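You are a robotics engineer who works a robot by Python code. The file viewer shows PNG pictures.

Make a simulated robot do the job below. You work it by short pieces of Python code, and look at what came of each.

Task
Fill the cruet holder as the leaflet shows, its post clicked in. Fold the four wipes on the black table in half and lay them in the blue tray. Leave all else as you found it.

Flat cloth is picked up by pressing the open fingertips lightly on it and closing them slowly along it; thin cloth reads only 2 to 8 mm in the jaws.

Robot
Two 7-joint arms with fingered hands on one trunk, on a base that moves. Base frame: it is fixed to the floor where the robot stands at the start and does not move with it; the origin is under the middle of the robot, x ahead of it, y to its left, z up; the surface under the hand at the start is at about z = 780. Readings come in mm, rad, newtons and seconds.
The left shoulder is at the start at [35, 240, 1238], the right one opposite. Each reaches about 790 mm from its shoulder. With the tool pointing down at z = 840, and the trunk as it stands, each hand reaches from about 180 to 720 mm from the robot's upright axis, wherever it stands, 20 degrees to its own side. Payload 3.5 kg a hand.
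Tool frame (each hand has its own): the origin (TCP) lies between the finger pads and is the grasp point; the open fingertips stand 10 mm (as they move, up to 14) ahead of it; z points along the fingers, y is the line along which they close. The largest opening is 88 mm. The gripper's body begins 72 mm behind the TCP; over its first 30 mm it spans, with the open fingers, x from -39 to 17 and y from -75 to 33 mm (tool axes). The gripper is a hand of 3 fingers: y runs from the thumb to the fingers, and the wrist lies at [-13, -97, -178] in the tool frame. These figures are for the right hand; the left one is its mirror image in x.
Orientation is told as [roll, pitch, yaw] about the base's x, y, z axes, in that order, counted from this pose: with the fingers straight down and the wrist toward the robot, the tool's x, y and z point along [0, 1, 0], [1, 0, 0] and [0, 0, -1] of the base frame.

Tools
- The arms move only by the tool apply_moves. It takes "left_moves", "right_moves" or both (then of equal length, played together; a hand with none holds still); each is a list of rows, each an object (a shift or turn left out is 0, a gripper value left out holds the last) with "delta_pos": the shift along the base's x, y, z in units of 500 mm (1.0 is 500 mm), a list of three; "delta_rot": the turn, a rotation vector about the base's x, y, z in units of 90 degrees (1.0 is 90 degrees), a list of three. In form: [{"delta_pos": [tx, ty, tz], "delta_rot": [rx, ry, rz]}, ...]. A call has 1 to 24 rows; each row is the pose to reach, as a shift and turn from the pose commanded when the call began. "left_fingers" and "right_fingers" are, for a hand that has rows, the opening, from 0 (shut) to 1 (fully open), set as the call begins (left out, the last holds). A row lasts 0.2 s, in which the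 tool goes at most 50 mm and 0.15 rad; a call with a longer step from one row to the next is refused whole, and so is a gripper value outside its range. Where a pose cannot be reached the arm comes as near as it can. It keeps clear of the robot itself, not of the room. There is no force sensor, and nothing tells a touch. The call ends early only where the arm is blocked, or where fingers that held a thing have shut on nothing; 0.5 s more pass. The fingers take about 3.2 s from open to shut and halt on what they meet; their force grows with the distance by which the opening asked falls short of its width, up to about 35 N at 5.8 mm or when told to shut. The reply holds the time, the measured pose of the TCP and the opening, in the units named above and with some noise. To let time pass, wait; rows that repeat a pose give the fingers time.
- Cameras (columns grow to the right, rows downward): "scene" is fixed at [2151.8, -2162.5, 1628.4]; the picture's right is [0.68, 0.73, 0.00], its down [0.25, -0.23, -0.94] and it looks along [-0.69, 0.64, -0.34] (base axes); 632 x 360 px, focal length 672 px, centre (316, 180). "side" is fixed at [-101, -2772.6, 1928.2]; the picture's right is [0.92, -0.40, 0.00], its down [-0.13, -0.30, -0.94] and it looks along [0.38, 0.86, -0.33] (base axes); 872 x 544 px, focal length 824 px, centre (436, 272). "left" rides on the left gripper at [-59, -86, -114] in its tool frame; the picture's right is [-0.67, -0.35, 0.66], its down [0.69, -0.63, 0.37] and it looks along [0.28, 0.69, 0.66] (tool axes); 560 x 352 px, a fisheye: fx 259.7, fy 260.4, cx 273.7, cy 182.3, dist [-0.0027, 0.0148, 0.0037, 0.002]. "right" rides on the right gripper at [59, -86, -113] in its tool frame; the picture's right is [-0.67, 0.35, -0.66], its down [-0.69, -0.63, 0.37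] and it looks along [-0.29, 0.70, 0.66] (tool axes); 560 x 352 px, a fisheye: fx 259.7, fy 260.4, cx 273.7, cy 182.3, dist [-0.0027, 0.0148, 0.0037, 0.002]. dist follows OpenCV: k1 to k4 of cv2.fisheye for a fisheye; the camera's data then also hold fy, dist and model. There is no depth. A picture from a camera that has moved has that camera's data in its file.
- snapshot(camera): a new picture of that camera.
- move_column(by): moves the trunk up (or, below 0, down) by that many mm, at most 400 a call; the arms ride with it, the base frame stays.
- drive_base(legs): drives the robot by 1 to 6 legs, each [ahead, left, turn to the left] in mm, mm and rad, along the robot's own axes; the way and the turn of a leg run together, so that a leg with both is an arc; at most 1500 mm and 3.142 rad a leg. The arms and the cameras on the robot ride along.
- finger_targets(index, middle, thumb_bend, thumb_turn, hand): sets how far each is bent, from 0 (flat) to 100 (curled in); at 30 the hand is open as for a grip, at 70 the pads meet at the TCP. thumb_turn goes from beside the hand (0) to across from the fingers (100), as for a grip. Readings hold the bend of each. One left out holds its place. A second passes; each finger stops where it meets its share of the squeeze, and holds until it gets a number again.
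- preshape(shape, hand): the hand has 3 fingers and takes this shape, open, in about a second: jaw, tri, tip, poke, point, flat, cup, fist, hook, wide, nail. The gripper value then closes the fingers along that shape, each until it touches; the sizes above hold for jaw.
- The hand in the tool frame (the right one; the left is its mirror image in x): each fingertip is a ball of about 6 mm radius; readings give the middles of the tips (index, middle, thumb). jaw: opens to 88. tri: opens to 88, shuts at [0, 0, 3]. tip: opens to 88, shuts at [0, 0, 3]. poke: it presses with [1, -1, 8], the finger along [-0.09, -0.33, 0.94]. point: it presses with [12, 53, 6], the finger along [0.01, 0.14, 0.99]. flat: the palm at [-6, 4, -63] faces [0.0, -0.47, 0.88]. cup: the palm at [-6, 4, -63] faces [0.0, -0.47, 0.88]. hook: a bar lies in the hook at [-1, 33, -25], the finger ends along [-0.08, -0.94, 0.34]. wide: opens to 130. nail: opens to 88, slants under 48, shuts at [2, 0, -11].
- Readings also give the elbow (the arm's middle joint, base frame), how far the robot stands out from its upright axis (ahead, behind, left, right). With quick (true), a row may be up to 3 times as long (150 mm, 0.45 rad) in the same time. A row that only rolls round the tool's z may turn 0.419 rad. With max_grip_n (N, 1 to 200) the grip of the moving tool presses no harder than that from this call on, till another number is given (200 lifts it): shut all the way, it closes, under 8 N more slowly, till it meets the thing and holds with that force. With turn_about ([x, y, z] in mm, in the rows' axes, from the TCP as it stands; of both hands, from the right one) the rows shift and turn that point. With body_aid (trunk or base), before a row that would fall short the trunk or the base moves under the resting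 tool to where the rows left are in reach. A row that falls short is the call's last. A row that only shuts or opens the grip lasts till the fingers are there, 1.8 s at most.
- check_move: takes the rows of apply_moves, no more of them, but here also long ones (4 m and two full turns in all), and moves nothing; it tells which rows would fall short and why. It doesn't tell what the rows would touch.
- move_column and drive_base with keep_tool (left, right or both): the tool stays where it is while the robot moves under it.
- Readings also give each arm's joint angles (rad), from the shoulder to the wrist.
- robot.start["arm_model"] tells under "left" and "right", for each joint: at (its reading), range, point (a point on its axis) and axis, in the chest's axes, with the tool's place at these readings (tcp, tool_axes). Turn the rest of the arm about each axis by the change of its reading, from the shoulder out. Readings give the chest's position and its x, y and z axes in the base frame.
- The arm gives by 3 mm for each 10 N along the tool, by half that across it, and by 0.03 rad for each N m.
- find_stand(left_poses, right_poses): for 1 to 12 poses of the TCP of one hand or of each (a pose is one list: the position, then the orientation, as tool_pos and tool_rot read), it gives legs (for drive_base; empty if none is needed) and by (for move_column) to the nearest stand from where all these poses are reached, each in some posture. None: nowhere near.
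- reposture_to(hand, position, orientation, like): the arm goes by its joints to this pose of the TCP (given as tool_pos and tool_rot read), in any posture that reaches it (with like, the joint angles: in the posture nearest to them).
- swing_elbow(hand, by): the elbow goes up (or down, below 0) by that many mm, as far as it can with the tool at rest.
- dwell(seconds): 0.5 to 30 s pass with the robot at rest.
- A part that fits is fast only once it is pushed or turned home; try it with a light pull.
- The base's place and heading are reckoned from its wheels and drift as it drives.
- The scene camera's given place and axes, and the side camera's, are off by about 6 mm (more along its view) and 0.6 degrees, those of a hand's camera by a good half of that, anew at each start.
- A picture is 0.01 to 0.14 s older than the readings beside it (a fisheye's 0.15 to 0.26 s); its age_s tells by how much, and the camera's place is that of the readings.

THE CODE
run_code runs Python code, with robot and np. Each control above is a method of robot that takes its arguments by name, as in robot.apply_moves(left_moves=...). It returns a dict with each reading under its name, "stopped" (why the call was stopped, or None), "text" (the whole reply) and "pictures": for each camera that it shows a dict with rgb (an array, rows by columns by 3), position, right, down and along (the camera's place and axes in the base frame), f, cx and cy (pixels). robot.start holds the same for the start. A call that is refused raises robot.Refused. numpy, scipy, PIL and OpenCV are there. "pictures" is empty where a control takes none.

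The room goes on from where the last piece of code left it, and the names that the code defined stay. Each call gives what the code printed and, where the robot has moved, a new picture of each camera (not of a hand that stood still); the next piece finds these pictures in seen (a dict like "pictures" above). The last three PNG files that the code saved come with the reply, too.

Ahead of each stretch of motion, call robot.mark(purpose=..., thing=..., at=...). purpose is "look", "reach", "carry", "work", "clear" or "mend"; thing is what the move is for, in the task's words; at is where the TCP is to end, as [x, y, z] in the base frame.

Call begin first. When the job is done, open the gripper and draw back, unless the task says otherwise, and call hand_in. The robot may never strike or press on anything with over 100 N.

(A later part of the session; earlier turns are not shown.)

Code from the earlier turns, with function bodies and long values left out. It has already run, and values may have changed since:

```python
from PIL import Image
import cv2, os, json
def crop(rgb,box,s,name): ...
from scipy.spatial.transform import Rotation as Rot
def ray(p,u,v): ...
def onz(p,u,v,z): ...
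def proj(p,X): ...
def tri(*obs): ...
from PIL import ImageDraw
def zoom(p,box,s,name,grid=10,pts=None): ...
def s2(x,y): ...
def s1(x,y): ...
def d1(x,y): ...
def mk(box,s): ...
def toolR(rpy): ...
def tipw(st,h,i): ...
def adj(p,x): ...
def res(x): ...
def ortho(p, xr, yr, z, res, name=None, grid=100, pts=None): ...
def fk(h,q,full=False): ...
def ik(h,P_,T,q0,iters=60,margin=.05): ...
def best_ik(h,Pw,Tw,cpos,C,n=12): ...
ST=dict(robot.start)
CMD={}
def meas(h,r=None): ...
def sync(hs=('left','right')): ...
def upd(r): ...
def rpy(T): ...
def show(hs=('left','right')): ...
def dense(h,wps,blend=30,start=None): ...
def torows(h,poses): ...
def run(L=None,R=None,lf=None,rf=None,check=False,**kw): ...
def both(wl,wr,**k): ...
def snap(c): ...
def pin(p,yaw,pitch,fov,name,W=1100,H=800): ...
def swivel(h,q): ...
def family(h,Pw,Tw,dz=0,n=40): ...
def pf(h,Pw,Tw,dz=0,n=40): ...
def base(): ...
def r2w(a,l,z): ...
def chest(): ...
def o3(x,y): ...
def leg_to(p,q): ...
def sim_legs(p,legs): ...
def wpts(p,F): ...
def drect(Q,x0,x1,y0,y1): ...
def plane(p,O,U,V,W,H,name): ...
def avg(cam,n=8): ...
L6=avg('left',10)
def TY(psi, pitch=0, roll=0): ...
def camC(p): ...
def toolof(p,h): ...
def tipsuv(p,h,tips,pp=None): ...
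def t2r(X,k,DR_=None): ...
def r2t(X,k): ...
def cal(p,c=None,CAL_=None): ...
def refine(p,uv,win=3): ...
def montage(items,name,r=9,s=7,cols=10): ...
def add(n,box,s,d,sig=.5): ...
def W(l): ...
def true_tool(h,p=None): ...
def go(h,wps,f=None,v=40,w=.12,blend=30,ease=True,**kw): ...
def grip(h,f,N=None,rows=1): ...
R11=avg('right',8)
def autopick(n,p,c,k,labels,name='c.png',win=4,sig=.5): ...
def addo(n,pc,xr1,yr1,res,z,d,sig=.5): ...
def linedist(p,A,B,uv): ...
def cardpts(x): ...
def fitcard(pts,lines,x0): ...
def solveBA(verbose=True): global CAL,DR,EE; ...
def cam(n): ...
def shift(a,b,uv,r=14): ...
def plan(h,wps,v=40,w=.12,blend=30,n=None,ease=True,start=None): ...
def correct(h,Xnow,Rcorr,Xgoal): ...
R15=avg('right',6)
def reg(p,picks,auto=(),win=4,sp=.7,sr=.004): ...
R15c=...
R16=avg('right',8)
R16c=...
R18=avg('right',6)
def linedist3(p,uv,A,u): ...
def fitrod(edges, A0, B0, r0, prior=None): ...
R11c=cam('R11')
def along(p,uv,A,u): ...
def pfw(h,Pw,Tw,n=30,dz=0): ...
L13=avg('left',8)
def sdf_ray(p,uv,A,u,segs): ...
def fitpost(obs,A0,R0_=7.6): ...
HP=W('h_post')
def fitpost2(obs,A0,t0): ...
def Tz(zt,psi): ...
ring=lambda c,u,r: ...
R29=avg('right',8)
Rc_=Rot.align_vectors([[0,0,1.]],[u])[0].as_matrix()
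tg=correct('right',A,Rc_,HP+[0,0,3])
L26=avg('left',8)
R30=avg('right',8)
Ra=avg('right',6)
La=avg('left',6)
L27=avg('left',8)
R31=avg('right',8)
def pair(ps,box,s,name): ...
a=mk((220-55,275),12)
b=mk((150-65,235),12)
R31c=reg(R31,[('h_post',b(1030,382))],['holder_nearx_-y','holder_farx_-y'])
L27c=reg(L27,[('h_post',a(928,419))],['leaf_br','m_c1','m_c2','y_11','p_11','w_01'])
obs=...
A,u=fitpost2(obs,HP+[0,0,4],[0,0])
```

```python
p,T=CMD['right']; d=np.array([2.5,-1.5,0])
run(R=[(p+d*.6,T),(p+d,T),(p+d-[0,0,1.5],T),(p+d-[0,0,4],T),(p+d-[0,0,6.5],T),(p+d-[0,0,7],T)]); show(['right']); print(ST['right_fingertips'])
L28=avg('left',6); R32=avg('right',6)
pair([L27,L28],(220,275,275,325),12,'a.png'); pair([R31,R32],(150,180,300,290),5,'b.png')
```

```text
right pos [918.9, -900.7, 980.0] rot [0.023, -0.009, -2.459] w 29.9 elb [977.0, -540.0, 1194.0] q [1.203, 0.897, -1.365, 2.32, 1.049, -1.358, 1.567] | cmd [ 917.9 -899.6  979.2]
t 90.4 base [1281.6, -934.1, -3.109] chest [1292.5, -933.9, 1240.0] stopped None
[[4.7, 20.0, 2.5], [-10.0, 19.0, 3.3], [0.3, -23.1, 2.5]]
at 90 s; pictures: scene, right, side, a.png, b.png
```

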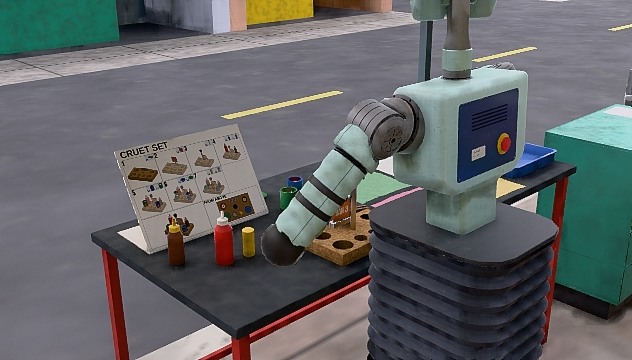

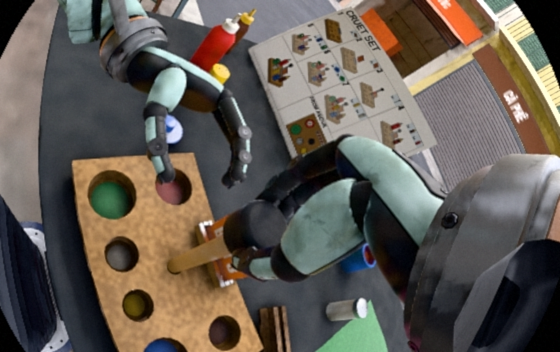

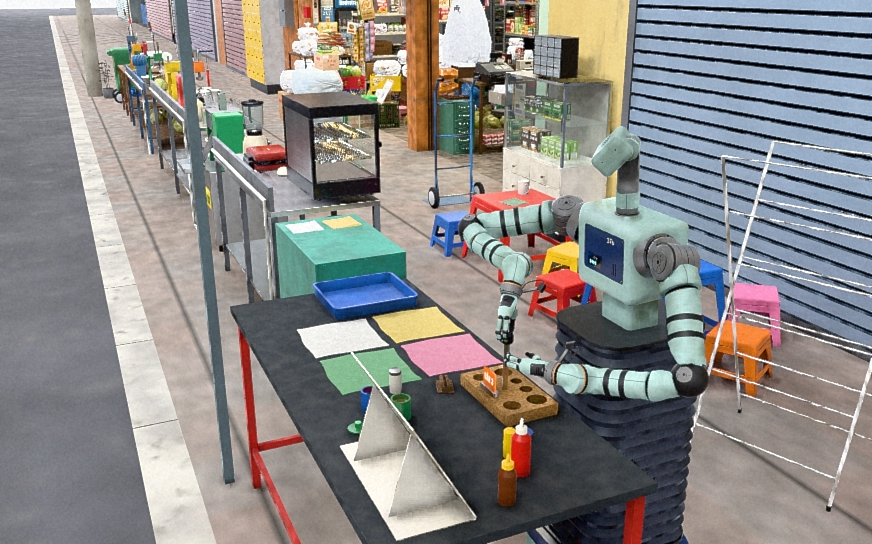

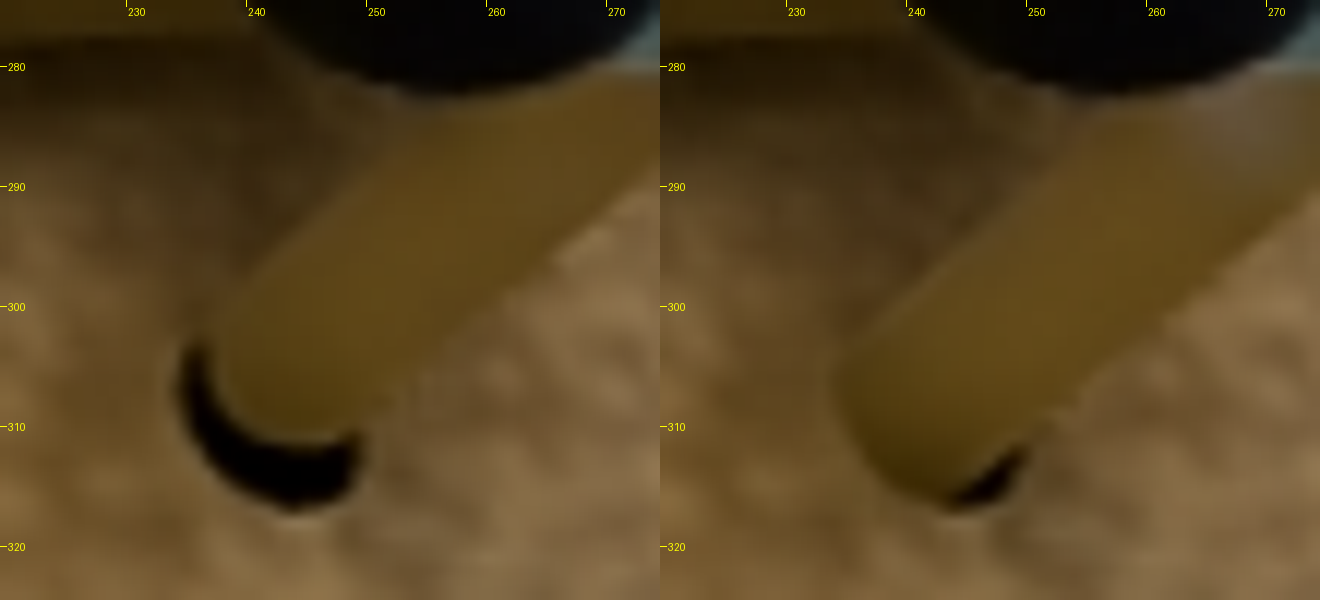

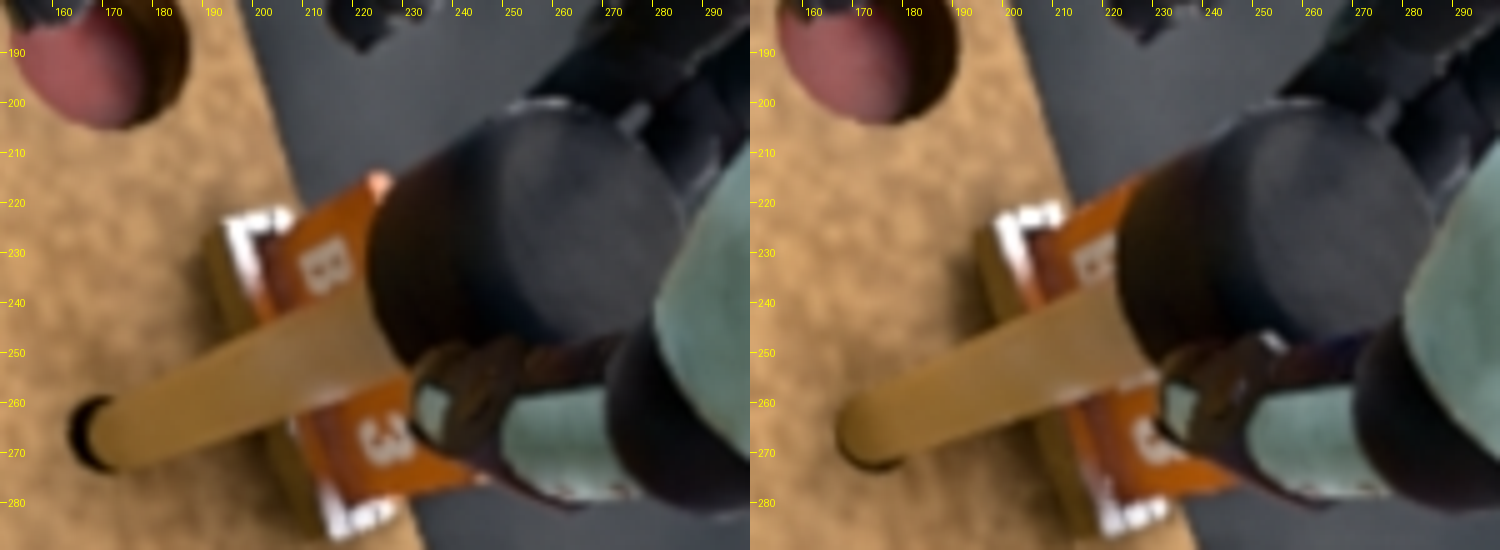

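```python
robot.mark(purpose='work',thing='the post',at=[918,-899,955])
# depth of the other holes, from the coloured floor discs
b=mk((0,0),3.5)
print('floor of green',tri((cam('R11'),*proj(R11c,[1040-290*.25,-740-979*.25,815.7])),(cal(L6),*proj(L6,[1150-259*.7,-550-615*.7,780]))))
p,T=CMD['right']; Z0=p[2]
go('right',[(p+[.3,.5,-17],T)],v=4.5); show(['right']); print(ST['right_fingertips'],'lag',ST['right_tool_pos'][2]-CMD['right'][0][2]-.8)
```

```text
floor of green (array([ 970.1, -988.5,  795.3]), [0.9762112068675952, 0.9762112068676029])
right pos [919.3, -900.5, 965.2] rot [0.023, -0.011, -2.459] w 30.4 elb [980.0, -540.0, 1182.0] q [1.164, 0.883, -1.379, 2.299, 0.995, -1.34, 1.555] | cmd [ 918.2 -899.1  962.2]
t 91.8 base [1281.6, -934.1, -3.109] chest [1293.2, -934.0, 1240.1] stopped None
[[4.7, 20.0, 2.5], [-10.0, 19.0, 3.3], [0.3, -23.1, 2.5]] lag 2.1576239798342387
at 92 s; pictures: scene, right, side
```

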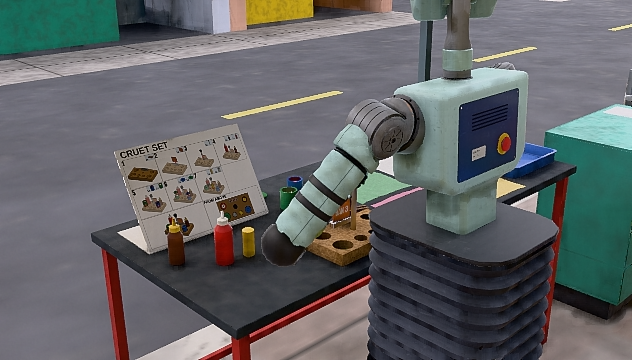

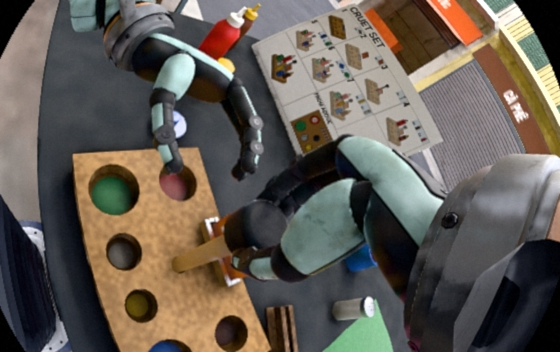

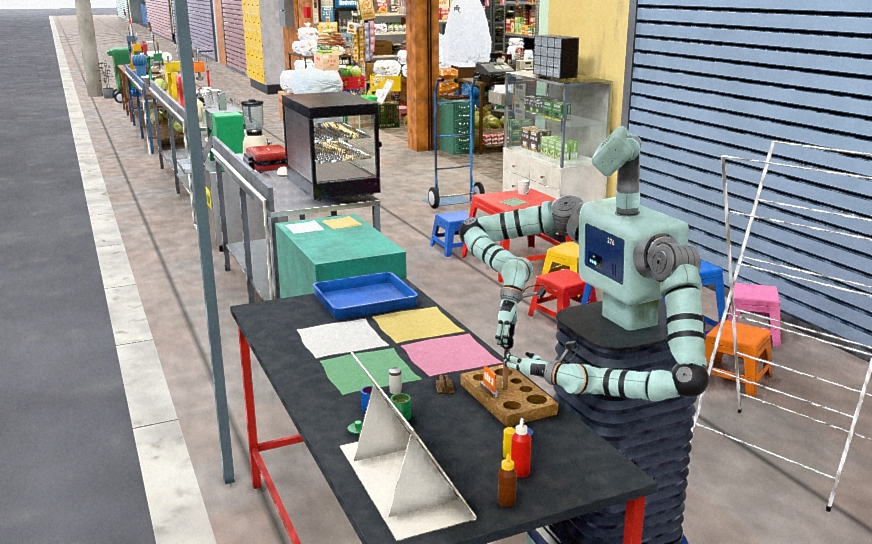

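```python
L29=avg('left',6); R33=avg('right',4)
def lag(h='right',b=.8): return round(ST[h+'_tool_pos'][2]-CMD[h][0][2]-b,1)
p,T=CMD['right']
run(R=[(p,T),(p,T),(p-[0,0,2],T),(p-[0,0,4],T),(p-[0,0,6],T),(p-[0,0,7],T)],rf=0,max_grip_n=30); show(['right']); print(ST['right_fingertips'],'lag',lag())
L30=avg('left',6); R34=avg('right',4)
pair([L29,L30],(220,140,400,330),4.2,'a.png'); pair([R33,R34],(150,180,300,290),5,'b.png')
```

```text
right pos [918.7, -900.6, 963.0] rot [0.028, -0.012, -2.457] w 24.6 elb [982.0, -539.0, 1181.0] q [1.155, 0.883, -1.379, 2.288, 0.986, -1.323, 1.543] | cmd [ 918.2 -899.1  955.2]
t 93.3 base [1281.6, -934.1, -3.109] chest [1294.4, -934.1, 1240.2] stopped None
[[0.9, 19.5, 2.3], [-10.3, 17.9, 3.7], [1.6, -21.3, 1.6]] lag 7.0
at 93 s; pictures: scene, right, side, a.png, b.png
```

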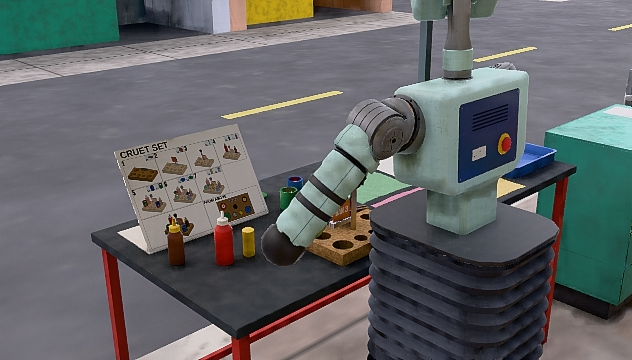

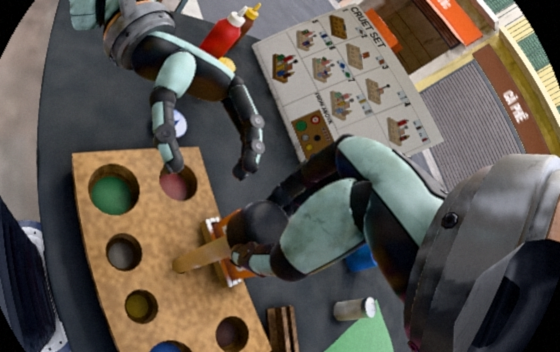

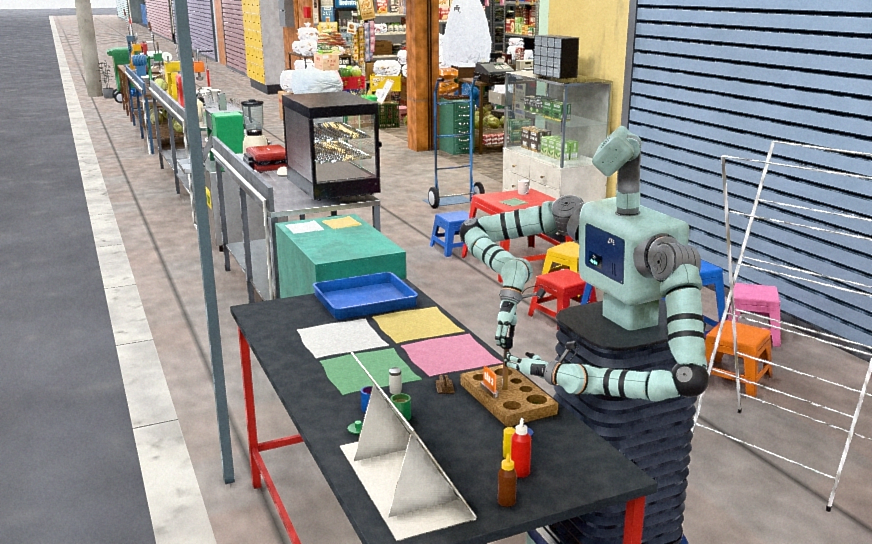

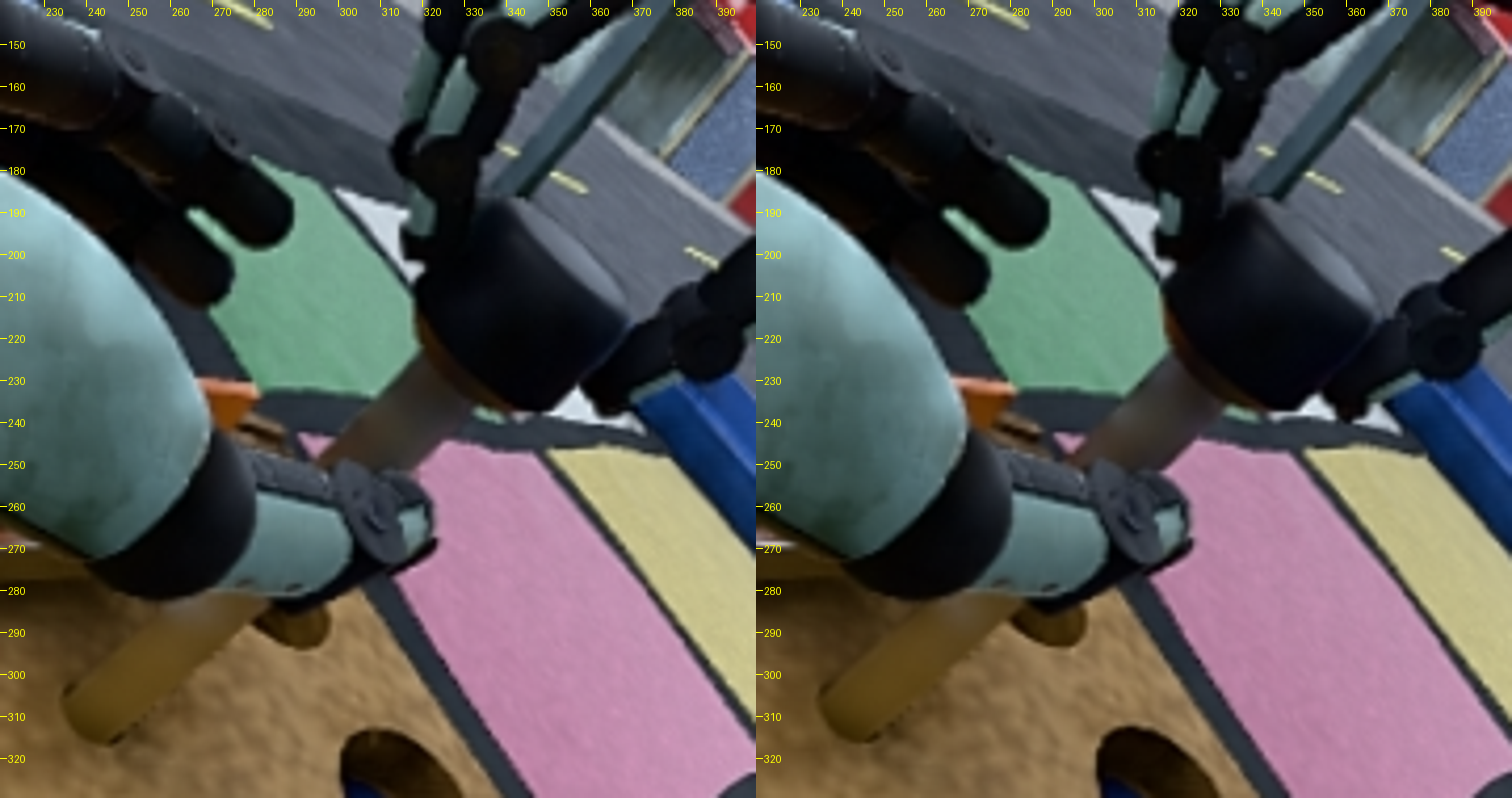

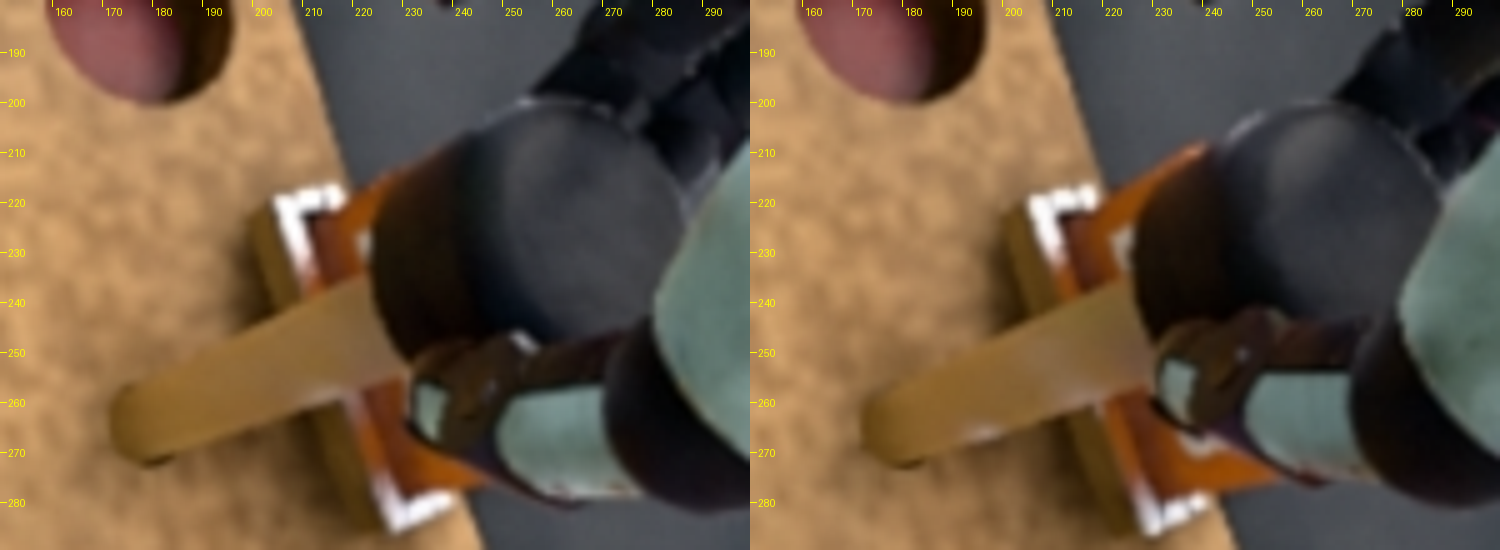

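```python
p,T=CMD['right']
run(R=[(p-[0,0,2],T),(p-[0,0,4],T),(p-[0,0,5.5],T)]); show(['right']); print(ST['right_fingertips'],'lag',lag())
L31=avg('left',6); R35=avg('right',4)
pair([L30,L31],(280,160,400,260),6,'a.png'); pair([R34,R35],(150,180,300,290),5,'b.png')
```

```text
right pos [918.6, -901.0, 962.1] rot [0.028, -0.017, -2.457] w 24.6 elb [982.0, -540.0, 1179.0] q [1.152, 0.88, -1.379, 2.285, 0.979, -1.323, 1.541] | cmd [ 918.2 -899.1  949.7]
t 94.2 base [1281.6, -934.1, -3.109] chest [1295.3, -933.6, 1240.2] stopped None
[[0.9, 19.5, 2.3], [-10.3, 17.9, 3.7], [1.6, -21.3, 1.6]] lag 11.6
at 94 s; pictures: scene, side, a.png, b.png
```

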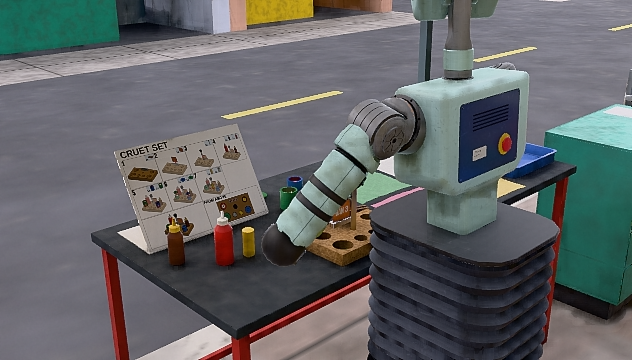

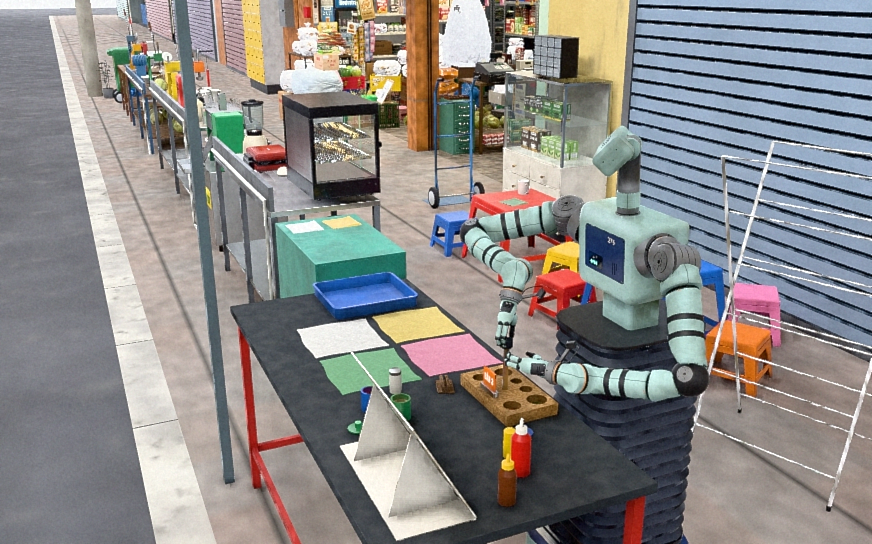

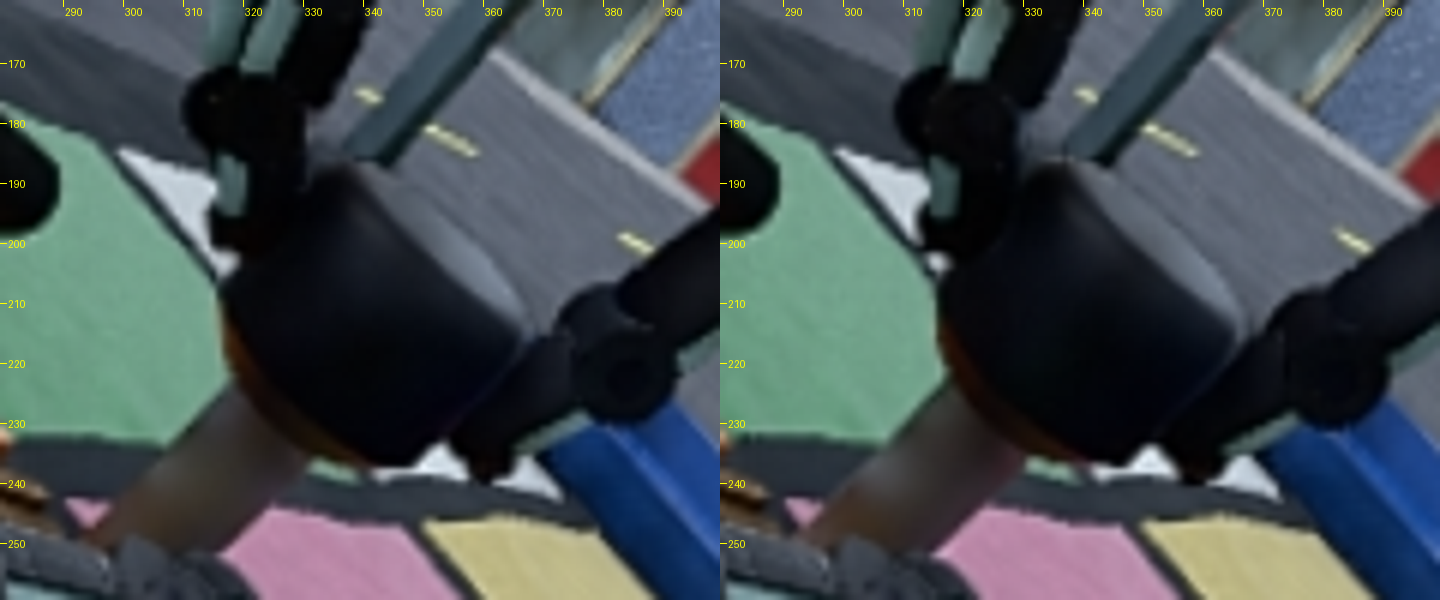

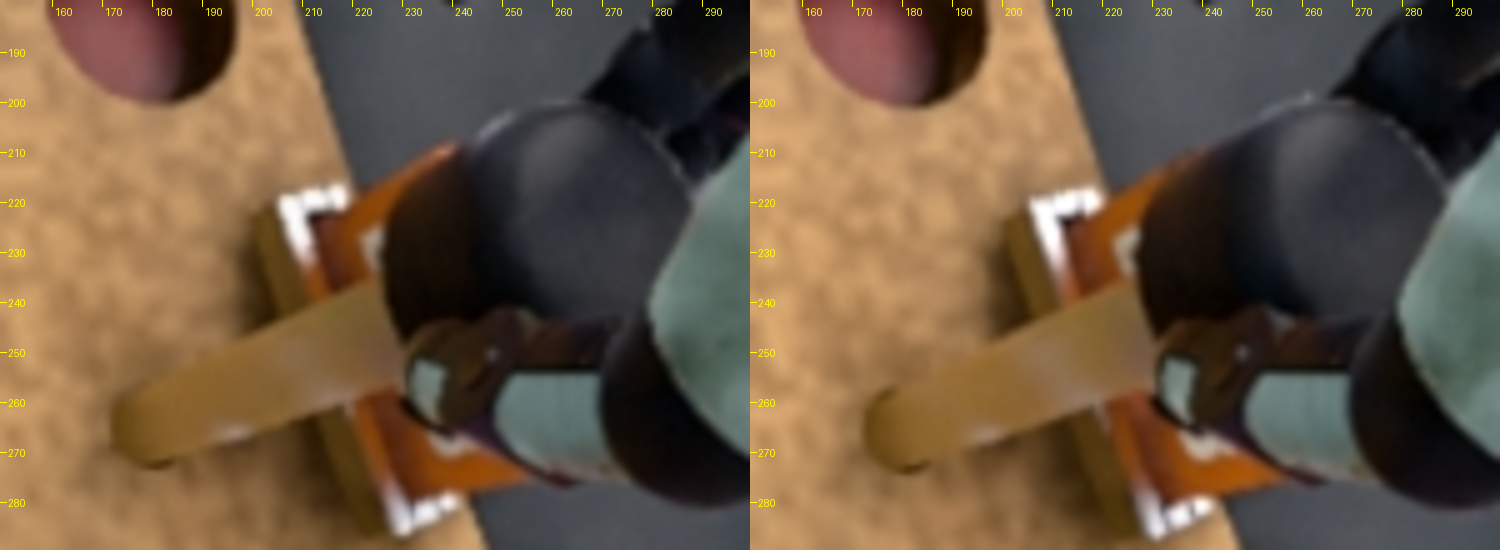

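```python
ims=[]
for p_,pc in((R11,cam('R11')),(R15,R15c),(R16,R16c),(R18,cal(R18))):
    im=ortho(pc,(HP[0]-14,HP[0]+14),(HP[1]-14,HP[1]+14),HP[2],.08).astype(float)
    im=np.clip((im/70)**.7*255,0,255).astype(np.uint8); I=Image.fromarray(im); d=ImageDraw.Draw(I)
    for dep,col in((20,(0,255,0)),(28,(255,0,255))):
        for t in np.linspace(0,2*np.pi,24):
            X=HP+[8.9*np.cos(t),8.9*np.sin(t),-dep]; o=pc['position']; Xs=o+(X-o)*(HP[2]-o[2])/(X[2]-o[2])
            r_=(HP[0]+14-Xs[0])/.08;c_=(HP[1]+14-Xs[1])/.08; d.ellipse([c_-1,r_-1,c_+1,r_+1],fill=col)
    ims.append(np.array(I))
Image.fromarray(np.hstack(ims)).save('a.png')
U=W('leaf_tr')-W('leaf_tl');V=W('leaf_bl')-W('leaf_tl')
_=plane(cal(L6),W('leaf_tl')+.08*U+.62*V,.4*U,.38*V,900,620,'b.png')
_=plane(cal(L13),W('leaf_tl')+.45*U+.05*V,.55*U,.6*V,1100,850,'c.png')
```

```text
at 94 s; pictures: a.png, b.png, c.png
```

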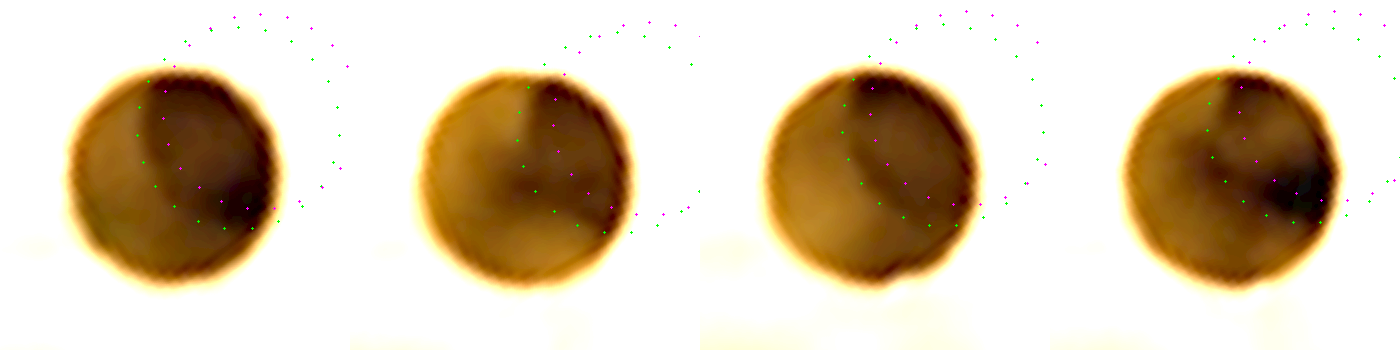

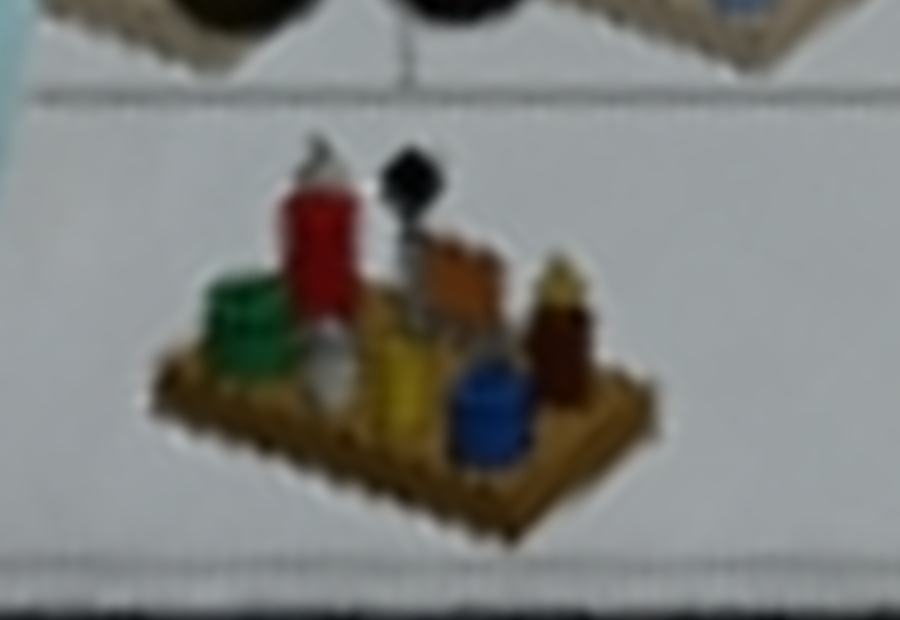

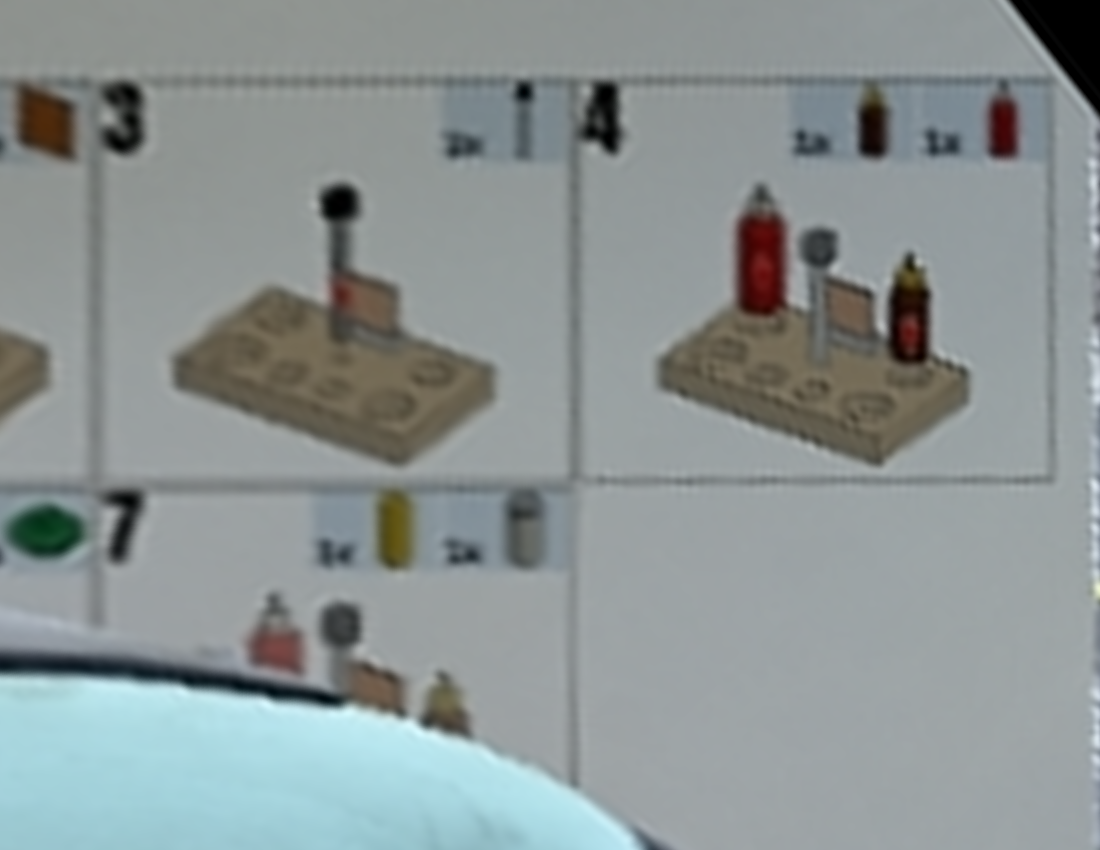

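```python
p,T=CMD['right']
run(R=[(p-[0,0,2.5],T),(p-[0,0,5],T)]); show(['right']); print(ST['right_fingertips'],'lag',lag())
L32=avg('left',6); R36=avg('right',4)
pair([L31,L32],(280,160,400,260),6,'a.png'); pair([R35,R36],(150,180,300,290),5,'b.png')
```

```text
right pos [918.4, -901.2, 960.6] rot [0.026, -0.023, -2.457] w 25.1 elb [983.0, -539.0, 1177.0] q [1.143, 0.881, -1.379, 2.283, 0.965, -1.316, 1.538] | cmd [ 918.2 -899.1  944.7]
t 94.9 base [1281.6, -934.1, -3.109] chest [1296.0, -934.2, 1240.2] stopped None
[[0.0, 17.5, 2.0], [-9.5, 18.1, 2.4], [1.8, -21.6, 2.1]] lag 15.1
at 95 s; pictures: scene, side, a.png, b.png
```

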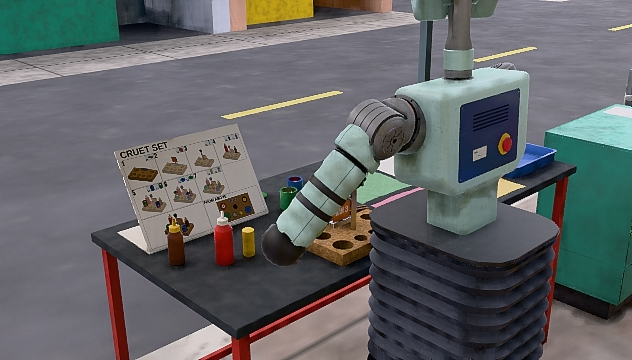

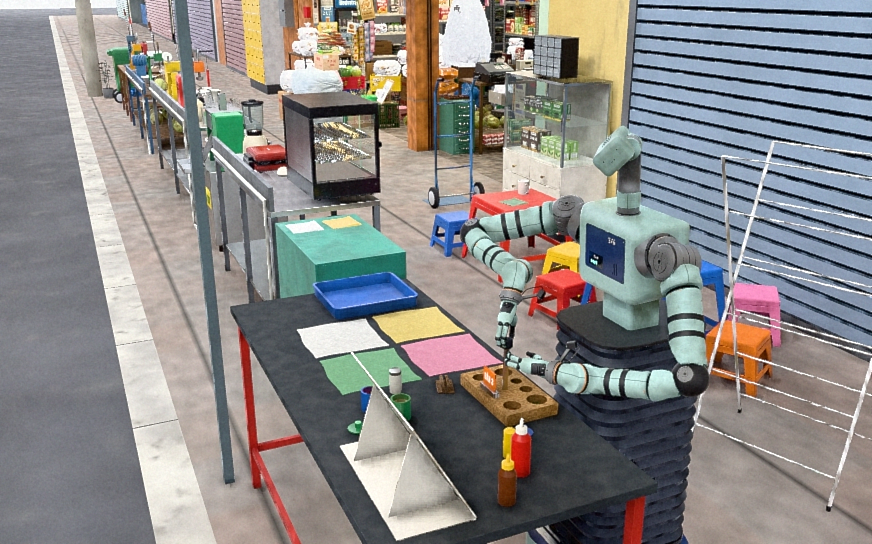

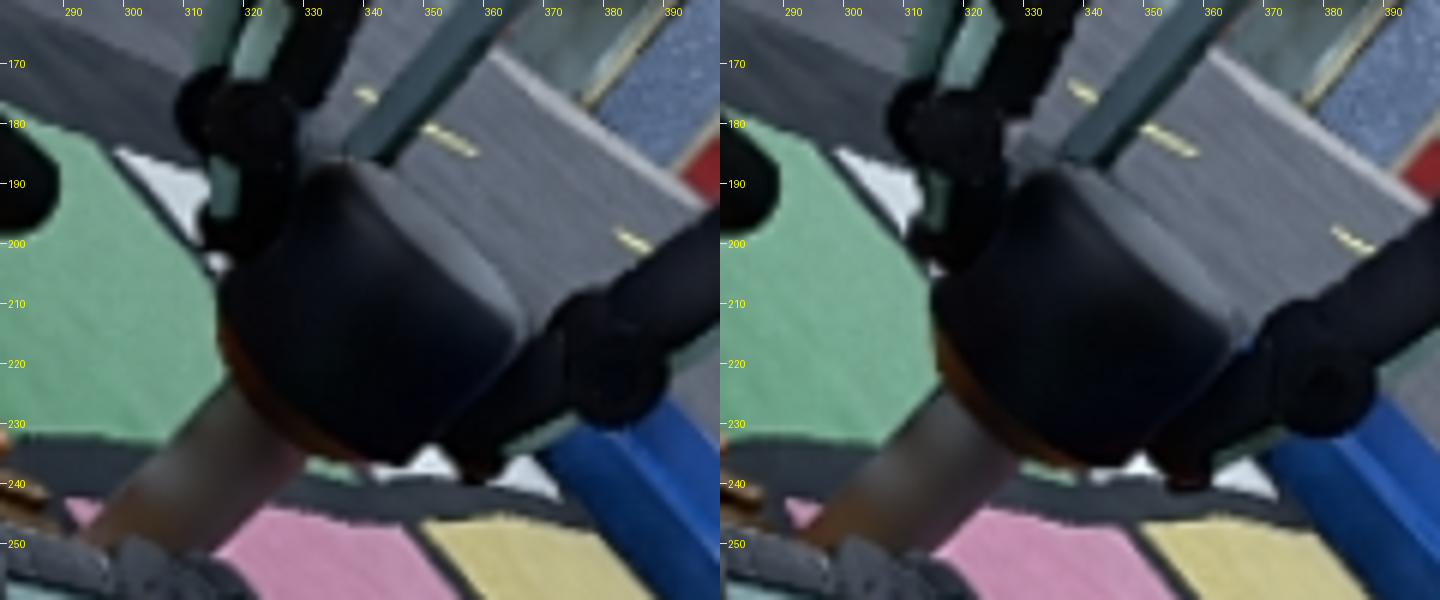

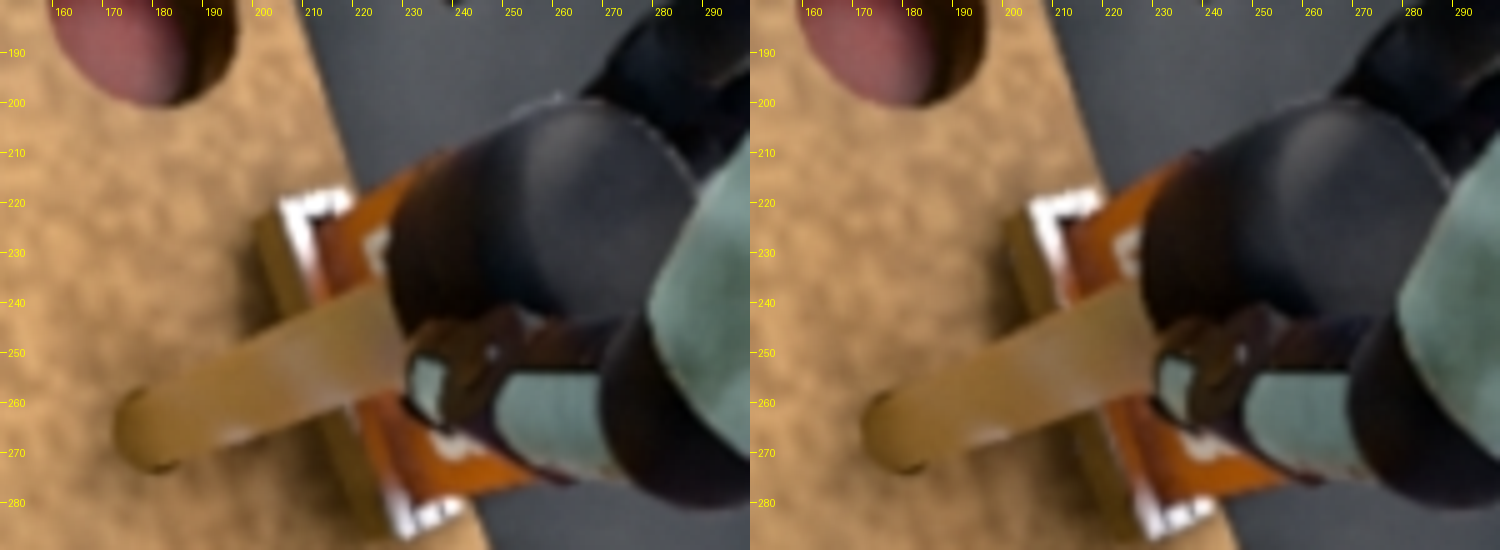

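```python
p,T=CMD['right']
run(R=[(p+[0,0,z],T) for z in(5,10,14,16.5,17)]); print('neutral',ST['right_tool_pos'],lag())
grip('right',0,N=6,rows=1); print('eased',ST['right_tool_pos'],lag(),ST['right_fingertips'])
L33=avg('left',6); R37=avg('right',4)
p,T=CMD['right']
run(R=[(p+[0,0,z],T) for z in(1.5,3,3.5)]); print('pull',ST['right_tool_pos'],lag(),ST['right_fingertips'],ST['chest position'])
L34=avg('left',6); R38=avg('right',4)
pair([L33,L34],(220,160,400,340),4.2,'a.png'); pair([R37,R38],(60,140,300,330),3.2,'b.png')
print(np.round(shift(L33,L34,[(318,212),(343,236),(317,325),(290,290)],6),2).tolist())
```

```text
neutral [918.3, -901.0, 963.0] 0.5
eased [918.0, -899.9, 963.1] 0.6 [[4.4, 19.0, 3.2], [-10.1, 18.1, 2.7], [2.8, -22.3, 2.8]]
pull [918.1, -900.2, 964.5] -1.5 [[5.3, 19.6, 4.9], [-10.1, 19.2, 4.1], [3.1, -22.7, 2.0]] [1291.7, -933.8, 1240.0]
[[0.27, -0.06], [0.48, 0.16], [0.24, 0.27], [0.15, 0.07]]
at 98 s; pictures: scene, right, side, a.png, b.png
```

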